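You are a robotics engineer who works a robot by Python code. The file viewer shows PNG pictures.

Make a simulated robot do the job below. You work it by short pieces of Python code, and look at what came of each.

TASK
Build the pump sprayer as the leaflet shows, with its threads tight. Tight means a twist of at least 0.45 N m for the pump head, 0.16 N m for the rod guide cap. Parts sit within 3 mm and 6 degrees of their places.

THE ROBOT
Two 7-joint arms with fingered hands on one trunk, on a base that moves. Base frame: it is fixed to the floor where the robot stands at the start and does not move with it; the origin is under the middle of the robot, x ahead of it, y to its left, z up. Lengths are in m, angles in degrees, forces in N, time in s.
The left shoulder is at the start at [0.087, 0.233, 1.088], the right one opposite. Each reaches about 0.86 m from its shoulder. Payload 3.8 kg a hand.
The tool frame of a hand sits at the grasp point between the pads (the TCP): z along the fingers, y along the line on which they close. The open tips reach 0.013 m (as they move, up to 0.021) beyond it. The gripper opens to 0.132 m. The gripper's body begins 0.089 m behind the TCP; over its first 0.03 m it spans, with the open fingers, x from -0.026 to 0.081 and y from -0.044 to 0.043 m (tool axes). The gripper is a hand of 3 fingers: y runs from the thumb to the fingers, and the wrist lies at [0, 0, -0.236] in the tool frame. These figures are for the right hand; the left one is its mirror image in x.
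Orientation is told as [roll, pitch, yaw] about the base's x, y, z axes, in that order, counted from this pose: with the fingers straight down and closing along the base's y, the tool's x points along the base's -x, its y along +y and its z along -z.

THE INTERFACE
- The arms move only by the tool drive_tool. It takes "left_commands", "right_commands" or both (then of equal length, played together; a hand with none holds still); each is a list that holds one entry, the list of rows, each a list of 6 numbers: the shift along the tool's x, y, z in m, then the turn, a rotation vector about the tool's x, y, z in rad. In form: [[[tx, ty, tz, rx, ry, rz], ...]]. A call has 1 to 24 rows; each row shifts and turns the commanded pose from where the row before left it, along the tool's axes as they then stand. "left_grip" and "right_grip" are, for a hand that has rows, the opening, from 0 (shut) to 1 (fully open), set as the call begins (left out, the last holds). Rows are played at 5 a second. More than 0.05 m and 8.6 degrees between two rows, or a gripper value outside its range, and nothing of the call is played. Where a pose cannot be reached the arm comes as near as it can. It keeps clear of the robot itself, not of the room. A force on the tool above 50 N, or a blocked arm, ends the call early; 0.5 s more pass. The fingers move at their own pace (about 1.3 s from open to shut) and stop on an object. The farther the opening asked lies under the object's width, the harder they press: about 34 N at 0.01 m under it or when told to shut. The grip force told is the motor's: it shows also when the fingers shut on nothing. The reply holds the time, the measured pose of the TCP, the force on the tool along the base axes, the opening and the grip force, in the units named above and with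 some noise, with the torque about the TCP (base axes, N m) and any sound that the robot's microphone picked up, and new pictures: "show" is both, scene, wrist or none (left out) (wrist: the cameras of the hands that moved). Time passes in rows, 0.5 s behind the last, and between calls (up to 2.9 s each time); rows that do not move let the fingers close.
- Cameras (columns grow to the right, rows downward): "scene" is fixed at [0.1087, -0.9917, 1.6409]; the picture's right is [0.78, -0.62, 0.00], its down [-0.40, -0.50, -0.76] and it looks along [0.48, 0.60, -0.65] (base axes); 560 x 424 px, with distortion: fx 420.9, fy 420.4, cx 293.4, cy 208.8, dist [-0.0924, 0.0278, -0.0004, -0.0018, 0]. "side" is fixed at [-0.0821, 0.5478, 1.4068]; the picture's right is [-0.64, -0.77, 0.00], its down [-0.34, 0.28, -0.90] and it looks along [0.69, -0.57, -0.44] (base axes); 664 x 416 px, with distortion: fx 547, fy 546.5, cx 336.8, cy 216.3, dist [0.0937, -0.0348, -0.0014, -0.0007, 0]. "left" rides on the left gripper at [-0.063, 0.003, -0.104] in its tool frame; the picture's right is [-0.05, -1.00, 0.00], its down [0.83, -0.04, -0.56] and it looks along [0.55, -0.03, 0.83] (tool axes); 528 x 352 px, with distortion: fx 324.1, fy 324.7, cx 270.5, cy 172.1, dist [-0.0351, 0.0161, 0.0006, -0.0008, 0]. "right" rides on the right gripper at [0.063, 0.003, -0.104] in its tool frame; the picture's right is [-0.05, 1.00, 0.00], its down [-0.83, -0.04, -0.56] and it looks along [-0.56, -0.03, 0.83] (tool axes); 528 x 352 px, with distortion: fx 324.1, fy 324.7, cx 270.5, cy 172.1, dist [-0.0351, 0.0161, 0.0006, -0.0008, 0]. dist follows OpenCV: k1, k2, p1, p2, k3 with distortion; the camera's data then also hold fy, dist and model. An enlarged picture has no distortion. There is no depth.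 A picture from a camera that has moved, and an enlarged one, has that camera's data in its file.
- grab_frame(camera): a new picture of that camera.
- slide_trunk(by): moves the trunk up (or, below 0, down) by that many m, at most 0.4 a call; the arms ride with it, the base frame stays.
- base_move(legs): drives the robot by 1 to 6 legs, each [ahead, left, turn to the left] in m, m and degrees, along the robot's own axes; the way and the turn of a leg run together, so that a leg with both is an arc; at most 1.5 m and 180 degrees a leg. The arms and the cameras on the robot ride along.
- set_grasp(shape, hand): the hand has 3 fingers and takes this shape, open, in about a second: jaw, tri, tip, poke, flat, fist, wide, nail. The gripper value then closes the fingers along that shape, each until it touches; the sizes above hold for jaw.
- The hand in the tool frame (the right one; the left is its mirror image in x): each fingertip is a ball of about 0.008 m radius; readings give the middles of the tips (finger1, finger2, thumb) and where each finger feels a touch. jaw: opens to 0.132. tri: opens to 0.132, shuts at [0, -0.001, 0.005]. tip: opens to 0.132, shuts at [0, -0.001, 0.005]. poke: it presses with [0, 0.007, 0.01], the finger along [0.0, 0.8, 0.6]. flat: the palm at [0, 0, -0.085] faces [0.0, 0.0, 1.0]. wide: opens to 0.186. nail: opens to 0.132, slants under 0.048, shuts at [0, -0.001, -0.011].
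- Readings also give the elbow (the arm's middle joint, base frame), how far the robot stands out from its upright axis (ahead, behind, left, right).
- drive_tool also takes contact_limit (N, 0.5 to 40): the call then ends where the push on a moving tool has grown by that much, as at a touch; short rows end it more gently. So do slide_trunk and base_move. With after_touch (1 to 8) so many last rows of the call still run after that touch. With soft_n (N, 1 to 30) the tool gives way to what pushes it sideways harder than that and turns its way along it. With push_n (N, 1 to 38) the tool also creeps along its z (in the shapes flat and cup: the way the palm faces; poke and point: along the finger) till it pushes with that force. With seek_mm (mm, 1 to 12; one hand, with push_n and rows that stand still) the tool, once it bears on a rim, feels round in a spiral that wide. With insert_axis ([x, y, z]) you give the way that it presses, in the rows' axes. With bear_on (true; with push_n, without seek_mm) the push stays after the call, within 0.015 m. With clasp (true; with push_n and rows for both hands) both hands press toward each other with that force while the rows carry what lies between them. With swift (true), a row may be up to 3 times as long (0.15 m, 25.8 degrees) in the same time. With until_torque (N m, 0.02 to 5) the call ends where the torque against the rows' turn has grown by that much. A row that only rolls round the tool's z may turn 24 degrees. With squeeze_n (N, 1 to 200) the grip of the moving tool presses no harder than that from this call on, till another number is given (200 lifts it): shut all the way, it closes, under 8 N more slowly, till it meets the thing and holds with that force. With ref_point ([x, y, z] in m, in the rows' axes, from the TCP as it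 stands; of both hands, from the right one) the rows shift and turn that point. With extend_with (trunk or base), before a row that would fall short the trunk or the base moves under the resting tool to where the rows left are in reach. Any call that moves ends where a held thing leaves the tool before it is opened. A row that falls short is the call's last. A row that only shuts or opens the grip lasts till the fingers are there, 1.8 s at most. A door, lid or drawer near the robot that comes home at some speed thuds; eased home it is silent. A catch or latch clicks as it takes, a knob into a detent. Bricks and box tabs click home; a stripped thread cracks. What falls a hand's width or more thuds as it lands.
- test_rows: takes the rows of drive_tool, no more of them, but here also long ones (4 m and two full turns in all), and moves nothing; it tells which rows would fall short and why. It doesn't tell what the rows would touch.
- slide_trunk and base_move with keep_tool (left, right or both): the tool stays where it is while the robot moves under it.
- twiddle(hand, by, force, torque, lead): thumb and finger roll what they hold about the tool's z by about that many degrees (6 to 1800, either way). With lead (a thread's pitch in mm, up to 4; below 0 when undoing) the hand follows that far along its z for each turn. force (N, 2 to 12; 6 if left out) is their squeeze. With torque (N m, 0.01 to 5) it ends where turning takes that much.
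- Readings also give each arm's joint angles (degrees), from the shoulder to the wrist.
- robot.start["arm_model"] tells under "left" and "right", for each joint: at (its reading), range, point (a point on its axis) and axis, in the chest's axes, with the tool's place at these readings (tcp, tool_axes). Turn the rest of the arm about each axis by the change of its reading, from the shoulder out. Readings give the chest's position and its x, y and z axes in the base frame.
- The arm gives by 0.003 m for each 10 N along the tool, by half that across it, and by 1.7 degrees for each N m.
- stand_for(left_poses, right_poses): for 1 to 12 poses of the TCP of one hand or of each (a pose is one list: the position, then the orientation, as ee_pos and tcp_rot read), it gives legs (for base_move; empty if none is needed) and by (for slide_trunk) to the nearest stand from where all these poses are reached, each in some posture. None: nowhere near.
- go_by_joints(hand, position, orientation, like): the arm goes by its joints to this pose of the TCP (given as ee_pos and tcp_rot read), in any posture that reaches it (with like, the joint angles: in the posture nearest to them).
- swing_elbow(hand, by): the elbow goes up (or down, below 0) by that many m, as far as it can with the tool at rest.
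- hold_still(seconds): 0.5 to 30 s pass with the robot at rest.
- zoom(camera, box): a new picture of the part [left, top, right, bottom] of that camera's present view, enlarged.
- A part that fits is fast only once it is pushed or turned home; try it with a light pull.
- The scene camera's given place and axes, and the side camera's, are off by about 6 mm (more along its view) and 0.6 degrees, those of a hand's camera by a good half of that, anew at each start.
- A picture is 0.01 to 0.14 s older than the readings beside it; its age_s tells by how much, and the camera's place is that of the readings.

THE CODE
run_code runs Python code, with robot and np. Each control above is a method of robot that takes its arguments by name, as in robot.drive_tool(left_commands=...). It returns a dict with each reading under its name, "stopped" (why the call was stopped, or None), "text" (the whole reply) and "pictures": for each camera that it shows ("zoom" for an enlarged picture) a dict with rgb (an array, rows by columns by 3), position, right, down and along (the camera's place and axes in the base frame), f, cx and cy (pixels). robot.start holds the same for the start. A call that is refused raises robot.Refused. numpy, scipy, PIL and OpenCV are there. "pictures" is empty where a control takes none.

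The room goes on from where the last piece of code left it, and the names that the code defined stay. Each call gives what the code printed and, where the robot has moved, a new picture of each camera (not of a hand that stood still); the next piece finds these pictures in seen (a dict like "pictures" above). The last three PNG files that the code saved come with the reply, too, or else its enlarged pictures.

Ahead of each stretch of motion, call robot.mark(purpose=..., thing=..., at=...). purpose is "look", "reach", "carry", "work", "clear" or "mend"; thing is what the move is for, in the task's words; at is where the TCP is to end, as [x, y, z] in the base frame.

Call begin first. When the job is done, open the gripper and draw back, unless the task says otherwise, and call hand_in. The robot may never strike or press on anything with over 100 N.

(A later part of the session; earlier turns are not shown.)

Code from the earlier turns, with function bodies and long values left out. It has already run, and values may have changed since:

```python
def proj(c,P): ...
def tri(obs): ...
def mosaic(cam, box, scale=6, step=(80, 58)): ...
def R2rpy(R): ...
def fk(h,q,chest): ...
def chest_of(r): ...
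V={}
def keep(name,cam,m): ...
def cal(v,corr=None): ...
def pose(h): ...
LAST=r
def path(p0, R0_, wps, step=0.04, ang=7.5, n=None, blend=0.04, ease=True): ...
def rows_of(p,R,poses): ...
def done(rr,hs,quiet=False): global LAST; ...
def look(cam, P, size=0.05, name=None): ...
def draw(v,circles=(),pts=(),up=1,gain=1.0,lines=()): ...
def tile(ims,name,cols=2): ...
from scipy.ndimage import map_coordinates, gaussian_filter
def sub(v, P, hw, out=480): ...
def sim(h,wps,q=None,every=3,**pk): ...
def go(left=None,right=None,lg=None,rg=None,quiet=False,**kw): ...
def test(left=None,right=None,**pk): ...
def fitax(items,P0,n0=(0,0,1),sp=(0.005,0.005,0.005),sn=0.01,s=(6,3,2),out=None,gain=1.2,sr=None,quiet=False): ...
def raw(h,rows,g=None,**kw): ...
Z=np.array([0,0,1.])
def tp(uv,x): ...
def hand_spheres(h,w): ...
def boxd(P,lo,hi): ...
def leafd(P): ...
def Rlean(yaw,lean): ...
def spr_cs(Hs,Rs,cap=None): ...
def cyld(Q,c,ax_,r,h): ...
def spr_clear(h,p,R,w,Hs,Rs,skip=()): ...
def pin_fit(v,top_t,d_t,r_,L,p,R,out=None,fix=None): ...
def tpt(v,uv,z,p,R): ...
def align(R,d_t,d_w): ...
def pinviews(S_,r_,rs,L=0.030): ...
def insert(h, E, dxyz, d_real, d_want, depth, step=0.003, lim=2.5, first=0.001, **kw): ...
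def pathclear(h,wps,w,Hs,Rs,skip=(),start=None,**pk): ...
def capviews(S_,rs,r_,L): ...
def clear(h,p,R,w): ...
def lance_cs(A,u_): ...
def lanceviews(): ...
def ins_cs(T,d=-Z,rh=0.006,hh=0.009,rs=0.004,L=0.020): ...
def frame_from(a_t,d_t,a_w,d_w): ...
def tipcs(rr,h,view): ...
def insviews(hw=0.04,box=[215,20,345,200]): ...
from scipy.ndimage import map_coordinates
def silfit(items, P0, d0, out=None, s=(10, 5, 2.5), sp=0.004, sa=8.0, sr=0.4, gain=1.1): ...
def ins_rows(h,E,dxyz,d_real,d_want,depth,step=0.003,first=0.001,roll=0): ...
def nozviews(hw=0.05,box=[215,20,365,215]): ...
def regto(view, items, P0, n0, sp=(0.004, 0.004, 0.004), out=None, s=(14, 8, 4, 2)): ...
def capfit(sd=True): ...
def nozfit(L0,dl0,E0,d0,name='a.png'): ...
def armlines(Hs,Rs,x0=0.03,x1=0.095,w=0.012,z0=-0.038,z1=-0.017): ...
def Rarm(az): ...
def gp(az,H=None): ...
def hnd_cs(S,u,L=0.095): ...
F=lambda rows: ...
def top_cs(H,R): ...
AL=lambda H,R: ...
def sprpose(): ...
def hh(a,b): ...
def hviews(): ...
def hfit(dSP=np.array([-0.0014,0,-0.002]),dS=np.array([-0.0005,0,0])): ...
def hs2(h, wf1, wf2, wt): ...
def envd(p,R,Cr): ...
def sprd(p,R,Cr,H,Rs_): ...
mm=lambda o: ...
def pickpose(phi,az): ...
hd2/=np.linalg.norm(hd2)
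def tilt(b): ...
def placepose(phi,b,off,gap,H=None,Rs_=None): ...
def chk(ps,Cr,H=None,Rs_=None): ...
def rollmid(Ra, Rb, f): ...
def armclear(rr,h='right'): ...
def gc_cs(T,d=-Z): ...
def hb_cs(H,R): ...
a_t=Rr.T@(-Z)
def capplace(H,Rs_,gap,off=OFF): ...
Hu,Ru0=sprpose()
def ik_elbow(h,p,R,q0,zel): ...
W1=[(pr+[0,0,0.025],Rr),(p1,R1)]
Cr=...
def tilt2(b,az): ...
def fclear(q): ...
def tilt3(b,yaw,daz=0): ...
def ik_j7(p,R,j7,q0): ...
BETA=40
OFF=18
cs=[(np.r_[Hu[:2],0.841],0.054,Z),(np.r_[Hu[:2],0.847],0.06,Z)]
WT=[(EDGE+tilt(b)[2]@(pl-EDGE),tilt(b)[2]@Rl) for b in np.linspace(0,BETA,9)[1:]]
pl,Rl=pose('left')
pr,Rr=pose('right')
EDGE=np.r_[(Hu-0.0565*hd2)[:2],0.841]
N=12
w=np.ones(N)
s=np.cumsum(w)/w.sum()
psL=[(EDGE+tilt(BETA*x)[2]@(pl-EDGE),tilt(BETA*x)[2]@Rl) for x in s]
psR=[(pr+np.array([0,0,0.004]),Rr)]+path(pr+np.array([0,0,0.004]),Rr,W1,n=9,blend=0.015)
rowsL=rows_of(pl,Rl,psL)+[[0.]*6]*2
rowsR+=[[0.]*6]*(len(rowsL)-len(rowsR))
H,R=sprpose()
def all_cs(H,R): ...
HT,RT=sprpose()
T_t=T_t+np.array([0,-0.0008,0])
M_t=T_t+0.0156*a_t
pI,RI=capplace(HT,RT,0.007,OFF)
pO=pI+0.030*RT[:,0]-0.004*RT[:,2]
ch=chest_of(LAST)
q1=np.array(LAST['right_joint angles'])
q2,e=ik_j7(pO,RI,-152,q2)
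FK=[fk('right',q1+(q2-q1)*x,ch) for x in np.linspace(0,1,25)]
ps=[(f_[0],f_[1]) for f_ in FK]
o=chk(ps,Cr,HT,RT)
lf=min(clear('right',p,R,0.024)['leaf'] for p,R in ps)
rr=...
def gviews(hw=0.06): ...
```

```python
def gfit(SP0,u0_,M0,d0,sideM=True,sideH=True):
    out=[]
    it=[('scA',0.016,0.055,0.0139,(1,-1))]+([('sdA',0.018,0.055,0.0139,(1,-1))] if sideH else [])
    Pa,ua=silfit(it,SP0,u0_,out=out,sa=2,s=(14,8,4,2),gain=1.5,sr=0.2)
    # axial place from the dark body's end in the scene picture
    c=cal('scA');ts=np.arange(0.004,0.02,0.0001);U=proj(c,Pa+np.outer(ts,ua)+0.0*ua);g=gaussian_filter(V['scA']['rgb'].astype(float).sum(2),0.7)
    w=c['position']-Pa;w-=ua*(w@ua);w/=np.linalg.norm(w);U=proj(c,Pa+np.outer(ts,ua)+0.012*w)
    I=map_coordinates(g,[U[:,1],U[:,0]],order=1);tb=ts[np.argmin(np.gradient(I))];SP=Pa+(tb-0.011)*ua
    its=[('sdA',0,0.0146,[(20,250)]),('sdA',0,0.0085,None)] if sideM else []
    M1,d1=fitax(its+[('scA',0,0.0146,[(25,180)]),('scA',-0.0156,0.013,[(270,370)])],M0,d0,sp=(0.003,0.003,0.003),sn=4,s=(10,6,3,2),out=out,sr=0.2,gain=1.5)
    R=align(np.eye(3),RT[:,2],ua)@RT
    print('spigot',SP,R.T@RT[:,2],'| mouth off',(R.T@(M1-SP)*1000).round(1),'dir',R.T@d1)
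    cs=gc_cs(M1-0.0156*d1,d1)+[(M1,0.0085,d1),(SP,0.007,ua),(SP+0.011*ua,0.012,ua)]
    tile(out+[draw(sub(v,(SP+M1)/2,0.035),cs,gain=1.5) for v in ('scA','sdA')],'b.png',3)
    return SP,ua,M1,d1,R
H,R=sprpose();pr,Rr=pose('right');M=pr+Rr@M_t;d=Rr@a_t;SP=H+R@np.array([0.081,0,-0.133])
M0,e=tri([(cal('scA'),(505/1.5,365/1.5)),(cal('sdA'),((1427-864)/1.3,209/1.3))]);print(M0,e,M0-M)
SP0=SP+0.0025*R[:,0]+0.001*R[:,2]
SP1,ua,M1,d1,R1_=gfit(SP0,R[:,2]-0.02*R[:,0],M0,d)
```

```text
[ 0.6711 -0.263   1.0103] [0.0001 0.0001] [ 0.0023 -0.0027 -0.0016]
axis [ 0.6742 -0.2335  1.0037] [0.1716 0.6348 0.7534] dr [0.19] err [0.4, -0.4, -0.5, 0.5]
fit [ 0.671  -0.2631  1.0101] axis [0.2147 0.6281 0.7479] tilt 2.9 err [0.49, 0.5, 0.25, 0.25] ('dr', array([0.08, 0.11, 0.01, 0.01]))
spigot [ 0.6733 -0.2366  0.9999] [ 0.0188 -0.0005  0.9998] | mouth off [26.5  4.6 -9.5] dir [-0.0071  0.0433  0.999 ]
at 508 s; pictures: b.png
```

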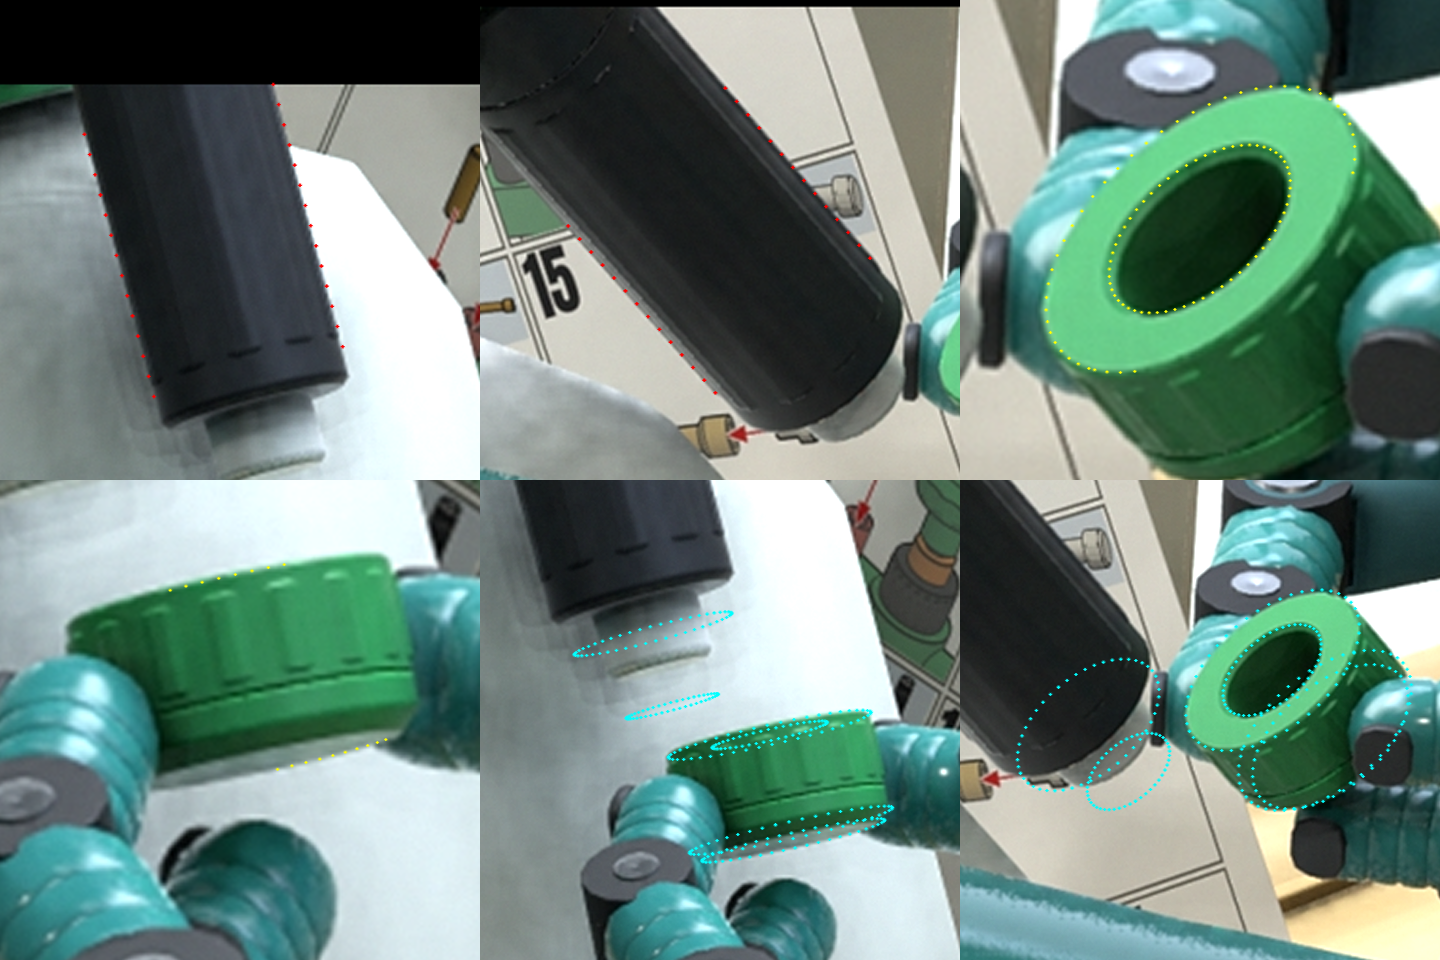

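```python
SP1=SP1+0.0064*ua;RT=R1_
pr,Rr=pose('right');a_t=Rr.T@d1;M_t=Rr.T@(M1-pr)
Q=align(np.eye(3),d1,ua);Rn=Q@Rr;pn=SP1-0.0035*ua-Rn@M_t
W=[(pn-0.005*ua+0.004*RT[:,0],Rn),(pn,Rn)]
t=test(right=W+[(pn+0.018*ua,Rn)])
robot.mark(purpose='carry',thing='green end cap',at=list(pn))
if 'every row is in reach' in t['text']:
    rr=go(right=W,n=7,tail=1,blend=0.006,contact_limit=2.5);armclear(rr)
    gviews(0.06)
```

```text
3 rows; every row is in reach
right fingertips at the last pose, as now bent (base frame): [[0.672, -0.236, 0.99], [0.655, -0.23, 1.011], [0.695, -0.232, 1.005]]
t 510.3 stopped: None
  right p [ 0.6737 -0.2446  0.9886] rpy [-42.2 -80.  134.6] F [-0.3, 0.1, 0.5] M [-0.01, 0.02, 0.0] w 0.0212 gf 14.2 q [66.9, 59.8, -33.5, 116.2, 128.5, -38.8, -150.3]
   tips [[0.0121, 0.0074, 0.0012], [-0.0122, 0.0211, 0.0052], [-0.0003, -0.0182, 0.0033]]
  | left_touch: [[-0.0119, 0.0115, 0.0052], [0.0109, 0.012, 0.005], [-0.0001, -0.014, 0.004]]
  | right_touch: [-, [-0.0095, 0.0157, 0.0056], [-0.0011, -0.0122, 0.0038]]
  | right joints allow a turn about the tool's z of: [350.0, -30.0]
elbow [ 0.5142 -0.7172  0.9461] wrist [ 0.681 -0.482  1.019] forearm to bench 38 mm
mouth [ 0.6738 -0.2337  1.0016] off [ 2.  -2.6 -0.8] dir [-0.0229  0.0017  0.9997]
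at 510 s; pictures: scene, right, side, a.png
```

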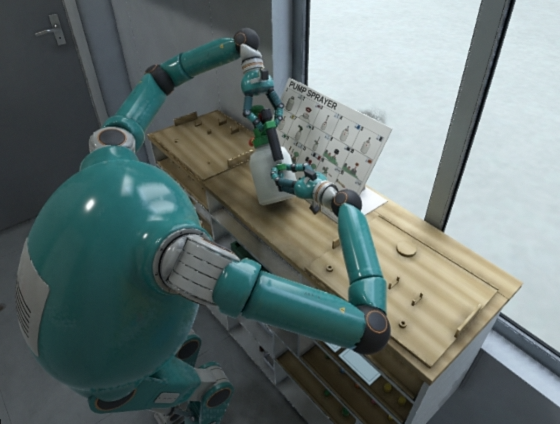

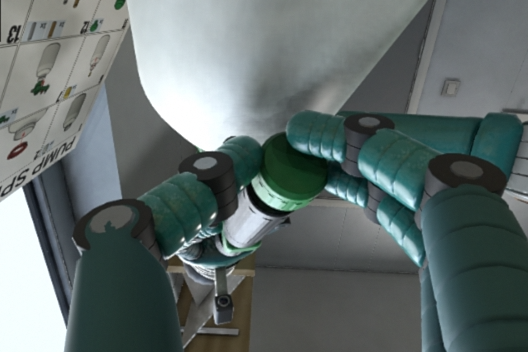

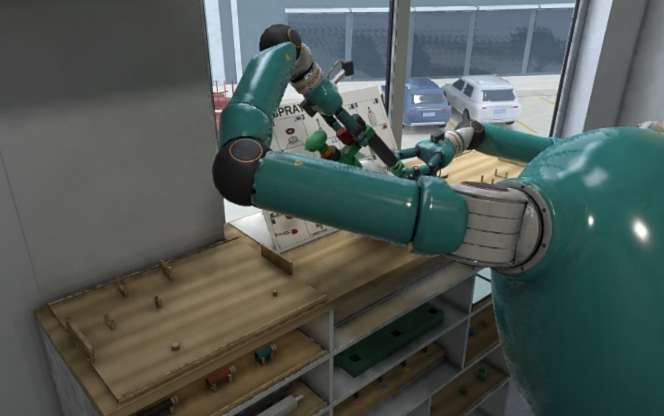

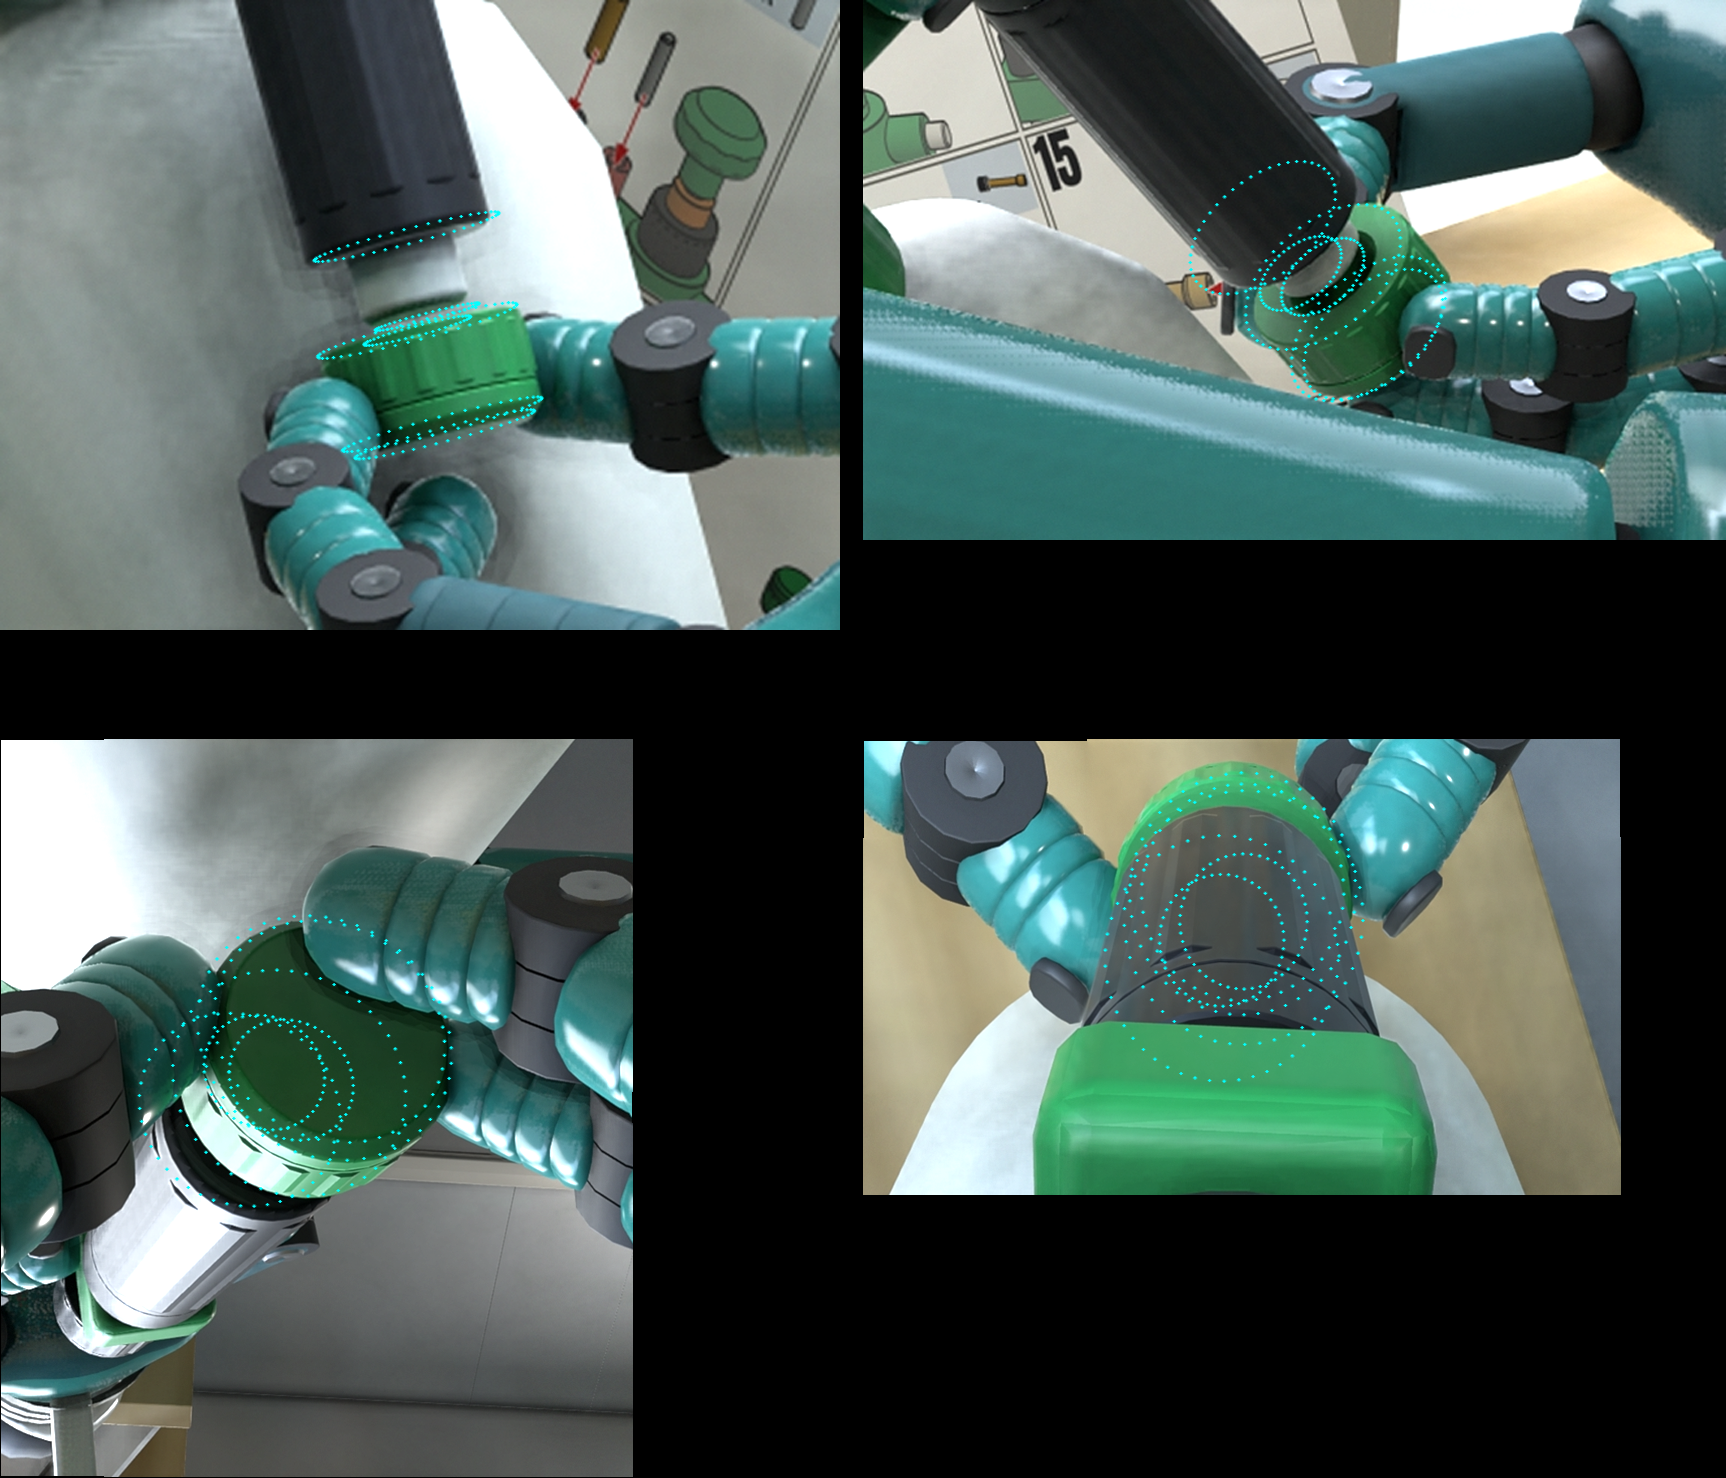

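```python
pr,Rr=pose('right');M=pr+Rr@M_t;d=Rr@a_t;out=[]
SP2_,ua2=silfit([('scA',0.014,0.045,0.0139,(1,-1)),('sdA',0.016,0.05,0.0139,(1,-1))],SP1,ua,out=out,sa=1,s=(6,4,2),gain=1.5,sr=0.2)
M2,d2=fitax([('sdA',0,0.0146,[(-10,75),(200,300)]),('sdA',0,0.0085,[(230,390)]),('scA',0,0.0146,[(15,30),(150,200)]),('scA',-0.0156,0.013,[(290,370)])],M+np.array([0.0008,0,-0.0004]),d,sp=(0.002,0.002,0.002),sn=2,s=(8,5,3,2),out=out,sr=0.1,gain=1.5)
M3,d3=silfit([('scA',-0.008,-0.002,0.0149,(1,)),('scA',-0.003,-0.0015,0.0149,(-1,)),('sdA',-0.010,-0.002,0.0149,(1,-1))],M2,d2,out=out,sa=0.5,s=(5,3,2),gain=1.5,sr=0.2)
print((RT.T@(M2-SP2_)*1000).round(1),RT.T@d2,(RT.T@(M3-SP2_)*1000).round(1),RT.T@ua2)
tile(out,'b.png',3)
```

```text
axis [ 0.6743 -0.2327  1.0049] [0.1775 0.6377 0.7496] dr [0.21] err [0.5, -0.5, -0.5, 0.5]
fit [ 0.6729 -0.2346  1.0022] axis [0.1606 0.6102 0.7758] tilt 2.2 err [0.45, 0.48, 0.57, 2.86] ('dr', array([ 0.07,  0.02, -0.01, -0.  ]))
axis [ 0.6736 -0.235   1.0024] [0.1641 0.6083 0.7766] dr [0.09] err [0.2, -0.2, -0.3, 0.4]
[-0.  -0.8 -3.4] [ 0.0348 -0.0043  0.9994] [ 0.2 -0.1 -3.5] [-0.0057  0.0049  1.    ]
at 510 s; pictures: b.png
```

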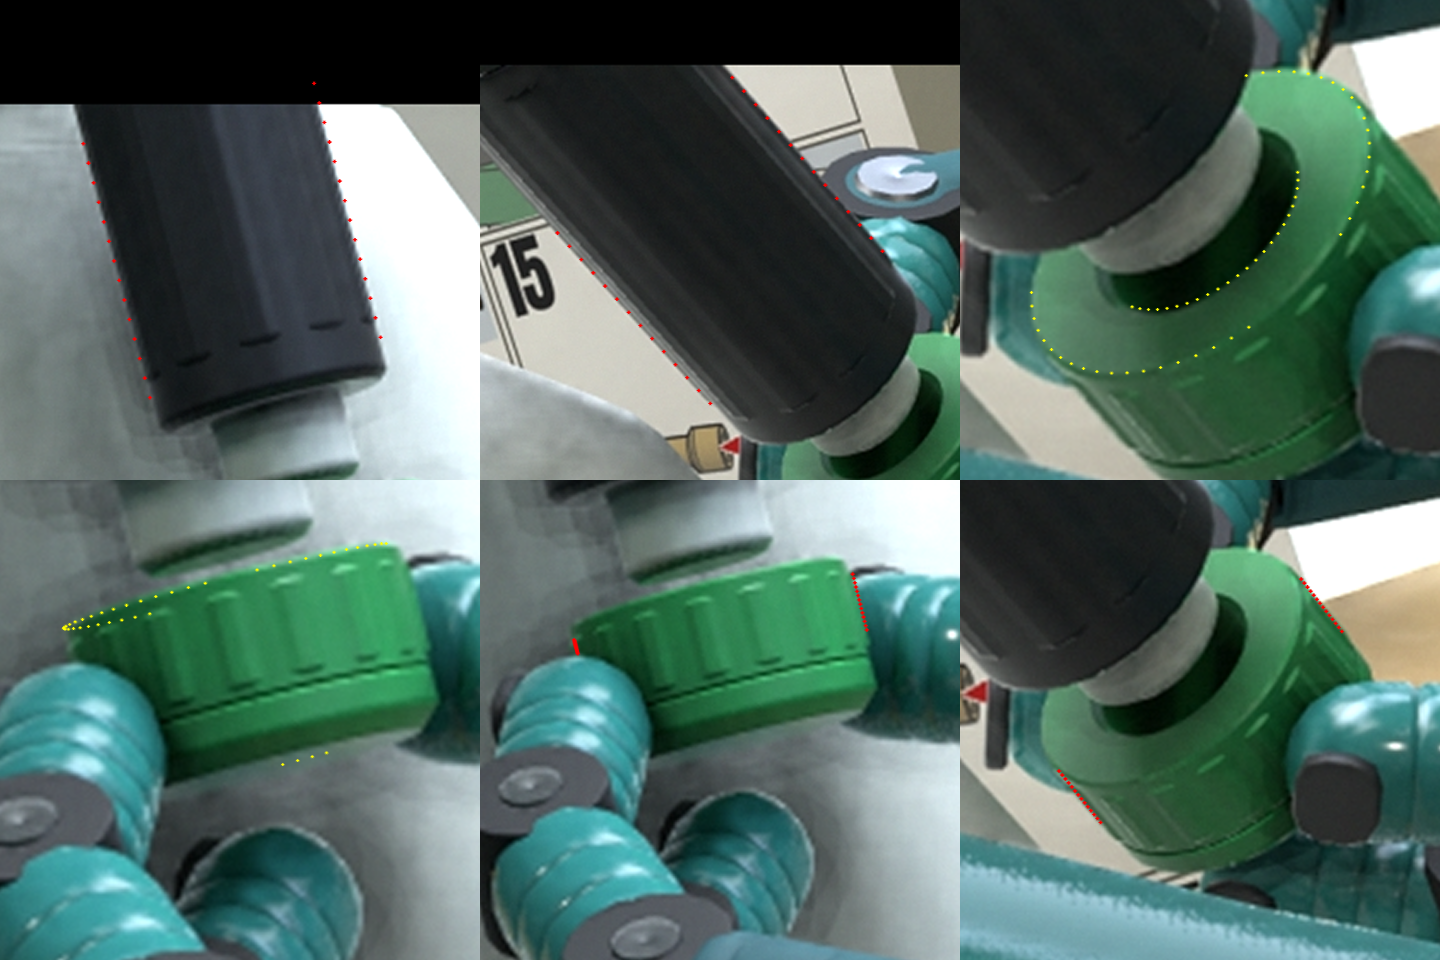

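```python
robot.mark(purpose='work',thing='green end cap',at=list(pose('right')[0]+0.014*ua))
dmid=ua+0.5*(d2-ua)
rows,ps=ins_rows('right',M3,0.0002*RT[:,1],dmid,ua,0.023,first=0.001,step=0.0028)
rr=raw('right',rows,g=0.08,squeeze_n=21,contact_limit=11)
print('went',(pose('right')[0]-pr)@ua*1000,rr['left_ft_force'],rr['left_ee_pos']);armclear(rr)
gviews(0.06)
```

```text
t 512.5 stopped: None
  right p [ 0.6772 -0.2335  1.0033] rpy [-37.7 -79.1 130.1] F [-1.5, -7.3, -5.5] M [0.02, -0.01, 0.04] w 0.0186 gf 20.3 q [71.4, 59.4, -35.3, 115.6, 126.5, -38.5, -145.6]
   tips [[0.0112, 0.0018, -0.0014], [-0.012, 0.0226, 0.0051], [0.0003, -0.0159, 0.0028]]
  | left_touch: [[-0.0123, 0.0123, 0.0042], [0.0119, 0.0118, 0.005], [-0.0005, -0.0144, 0.0034]]
  | right_touch: [-, [-0.0095, 0.017, 0.0035], [-0.0012, -0.0109, 0.0035]]
  | right joints allow a turn about the tool's z of: [350.0, -40.0]
went 18.731243739058392 [0.4, 7.4, 0.9] [0.6998, -0.145, 1.079]
elbow [ 0.5265 -0.7098  0.9599] wrist [ 0.686 -0.469  1.038] forearm to bench 48 mm
mouth [ 0.6773 -0.2223  1.0161] off [ 3.1 -2.8 12.9] dir [-0.0422 -0.0002  0.9991]
at 512 s; pictures: scene, right, left, side, a.png
```

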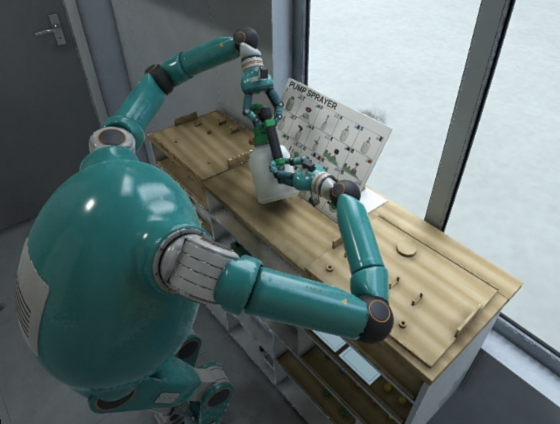

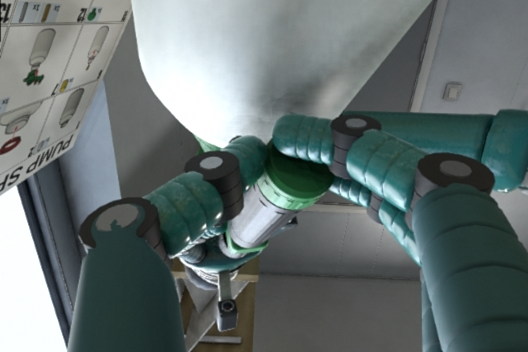

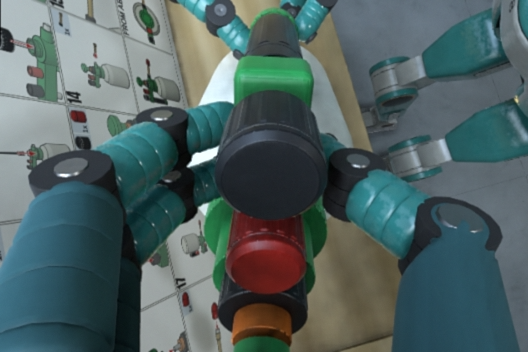

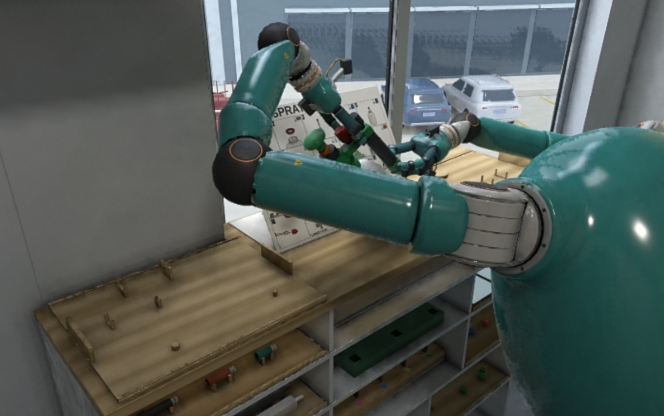

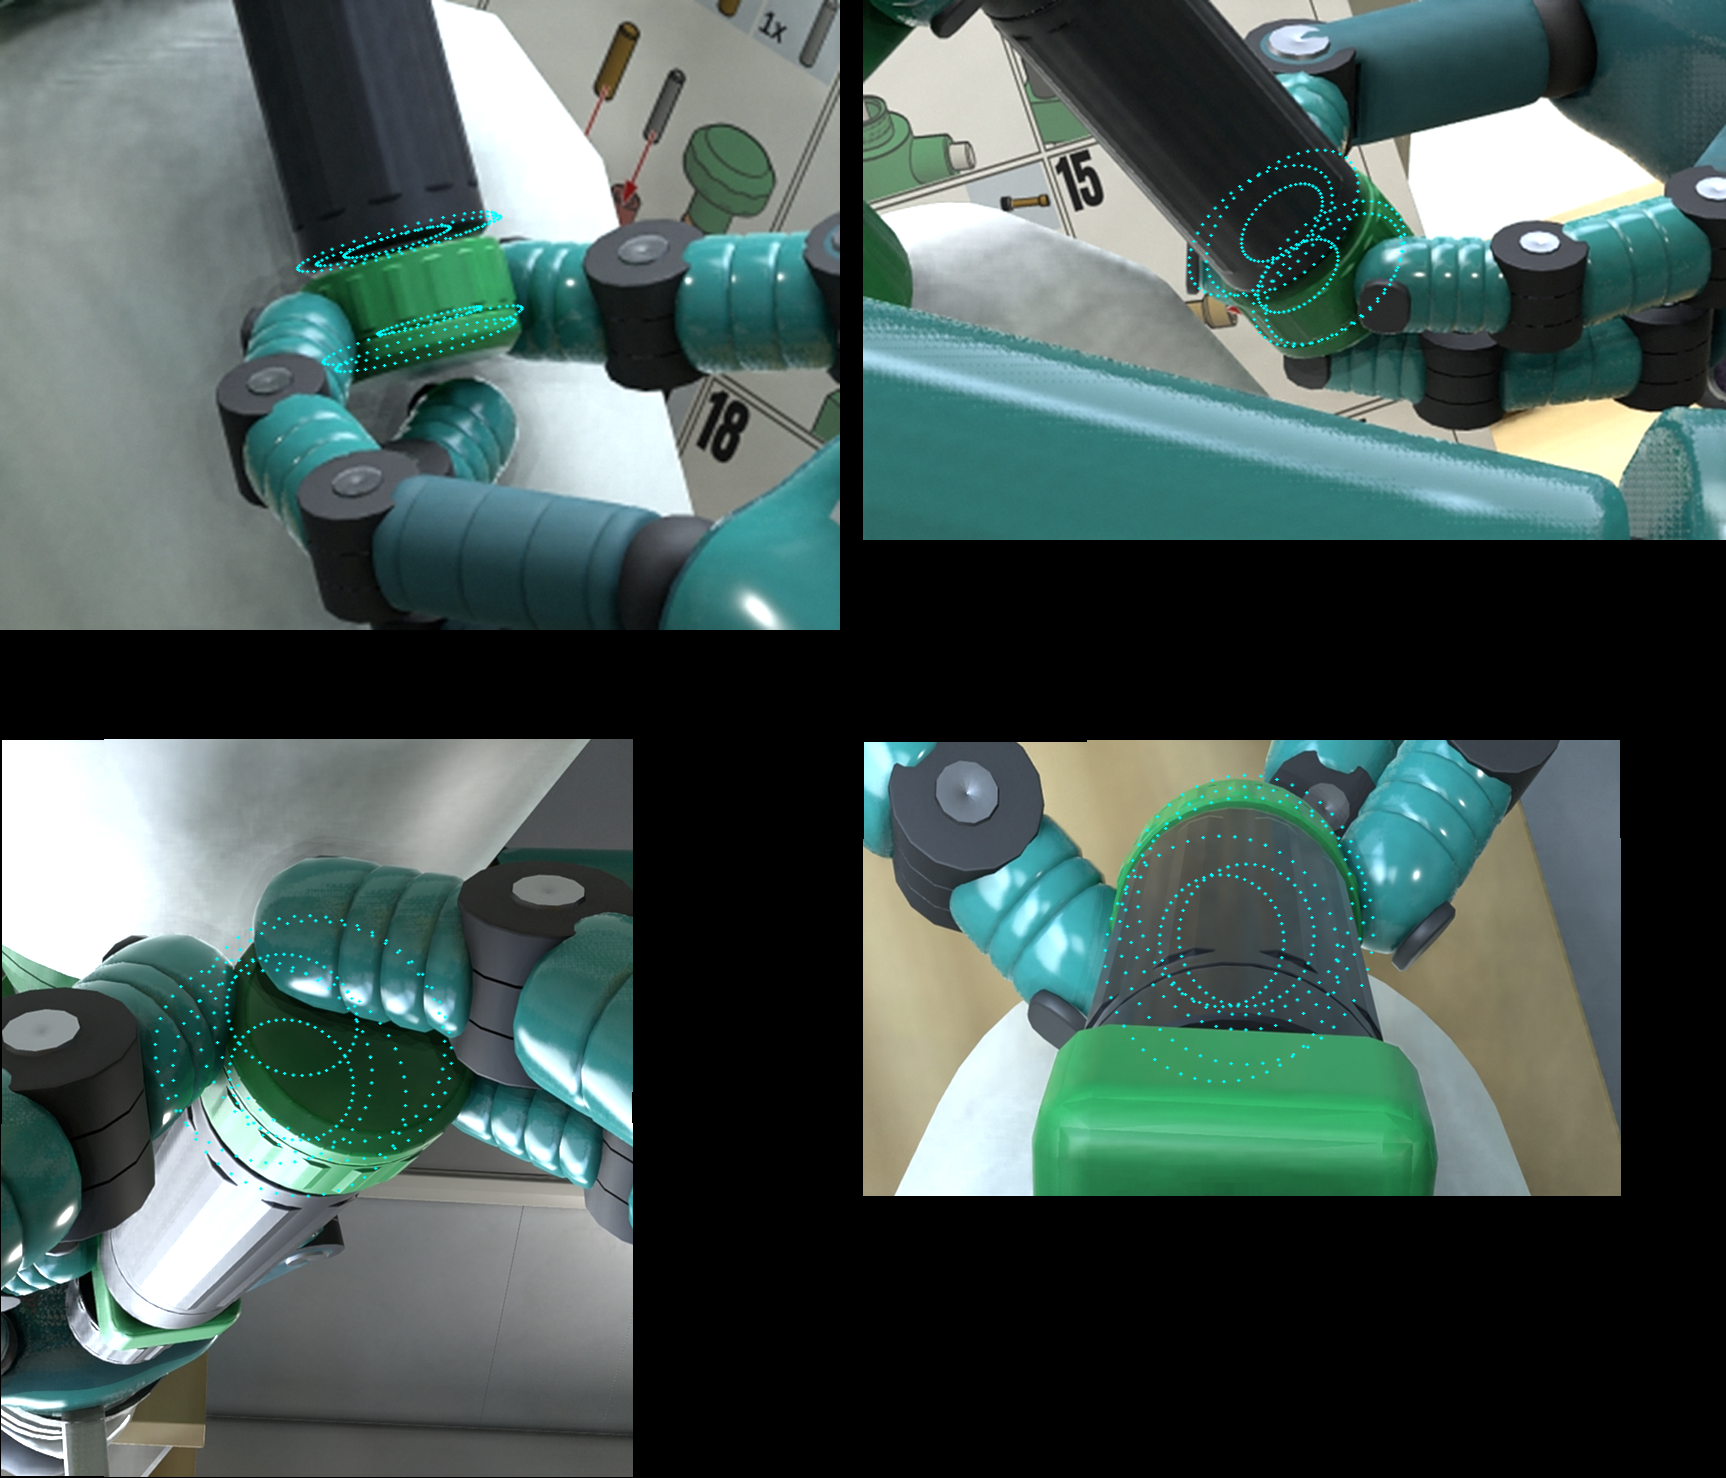

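```python
pr,Rr=pose('right');M=pr+Rr@M_t
look('scene',M,0.03,'scC');look('side',M,0.035,'sdC');keep('RB','right',mosaic('right',[240,140,340,240],6))
tile([draw('scC',up=1.6,gain=1.9),draw('sdC',up=1.4,gain=1.9),draw('RB',gain=1.2)],'a.png',2)
```

```text
at 512 s; pictures: a.png
```

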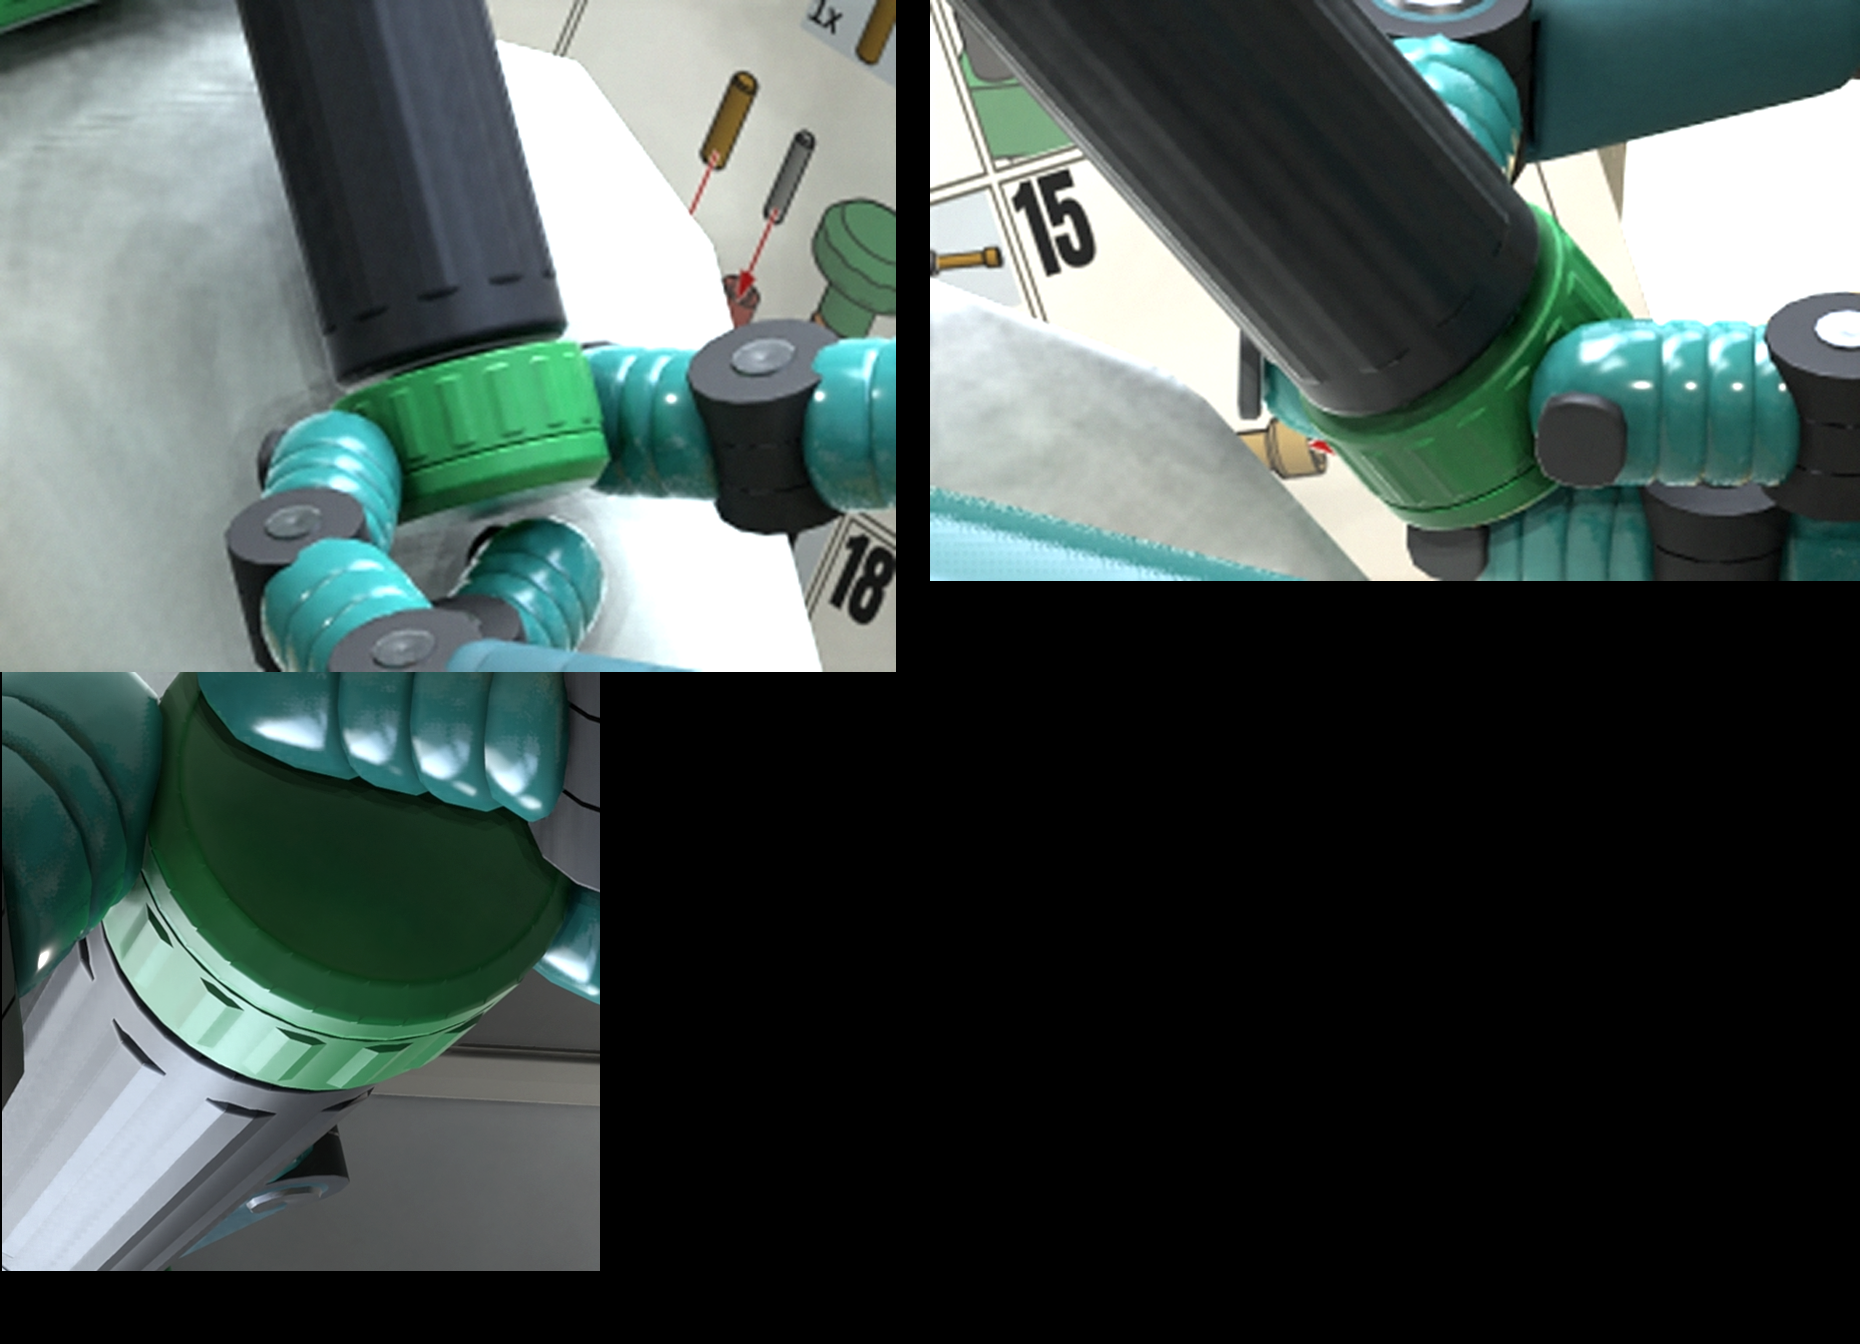

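```python
import inspect
pr,Rr=pose('right');p_before=pr.copy()
robot.mark(purpose='work',thing='green end cap onto the handle',at=[float(x) for x in pr+0.002*ua])
rr=raw('right',[[0]*6]*10,g=0.05,squeeze_n=28,push_n=15,soft_n=3,insert_axis=[float(x) for x in Rr.T@ua])
print(rr['text'])
gviews(0.04)
```

```text
t 515.5 stopped: None
  right p [ 0.6777 -0.2304  1.0074] rpy [-36.3 -79.  129.1] F [-2.5, -11.5, -8.9] M [-0.01, -0.05, 0.13] w 0.0182 gf 27.6 q [72.6, 59.1, -35.6, 115.3, 126.0, -38.6, -144.5]
   tips [[0.0127, -0.003, -0.0038], [-0.0122, 0.0254, 0.0074], [-0.0002, -0.0113, 0.0007]]
  | left_mean force: [1.53, 10.67, 3.85]
  | left_touch: [[-0.0116, 0.0118, 0.0043], [0.0119, 0.0137, 0.0045], [-0.0002, -0.0143, 0.0043]]
  | right_mean force: [-1.6, -10.73, -8.71]
  | right_touch: [[0.0064, -0.0018, 0.001], [-0.0102, 0.0217, 0.005], [-0.0011, -0.0054, 0.0013]]
  | right joints allow a turn about the tool's z of: [340.0, -40.0]
  | heard: snap
time: 515.5
left_ee_pos: [0.6996, -0.1434, 1.0808]
left_tcp_rot: [-0.3, -40.0, -105.1]
left_ft_force: [1.6, 11.7, 4.1]
left_mean force: [1.53, 10.67, 3.85]
left_moment: [-0.01, 0.07, -0.18]
left_gripper_width: 0.0218
left_grip_force: 30.3
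left_shape: jaw
left_fingertips: [[-0.0123, 0.0172, 0.0046], [0.012, 0.0166, 0.0049], [-0.0002, -0.0184, 0.0029]]
left_touch: [[-0.0116, 0.0118, 0.0043], [0.0119, 0.0137, 0.0045], [-0.0002, -0.0143, 0.0043]]
left_joint angles: [109.6, 72.5, -48.9, 93.9, -47.7, 89.1, -138.0]
left_elbow: [0.5467, 0.1904, 1.1349]
right_ee_pos: [0.6792, -0.2309, 1.008]
right_tcp_rot: [-36.9, -79.1, 129.5]
right_ft_force: [-2.5, -11.5, -8.9]
right_mean force: [-1.6, -10.73, -8.71]
right_moment: [-0.01, -0.05, 0.13]
right_gripper_width: 0.0182
right_grip_force: 27.6
right_shape: jaw
right_fingertips: [[0.0127, -0.003, -0.0038], [-0.0122, 0.0254, 0.0074], [-0.0002, -0.0113, 0.0007]]
right_touch: [[0.0064, -0.0018, 0.001], [-0.0102, 0.0217, 0.005], [-0.0011, -0.0054, 0.0013]]
right_joint angles: [72.6, 59.1, -35.6, 115.3, 126.0, -38.6, -144.5]
right_elbow: [0.5326, -0.7064, 0.9607]
right joints allow a turn about the tool's z of: [340.0, -40.0]
trunk travel left (down, up): [-0.372, 0.109]
robot x, y, heading: [0.2213, -0.2574, -0.1]
stands out: [0.573, 0.28, 0.525, 0.522]
chest position: [0.2658, -0.2608, 1.0717]
chest axes: [[0.8907, 0.0014, -0.4545], [-0.0016, 1.0, -0.0001], [0.4545, 0.0008, 0.8907]]
heard: snap
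mouth [ 0.6778 -0.2191  1.0201] off [ 2.6 -1.3 15.6] dir [-0.0455 -0.0084  0.9989]
at 515 s; pictures: scene, right, side, a.png
```

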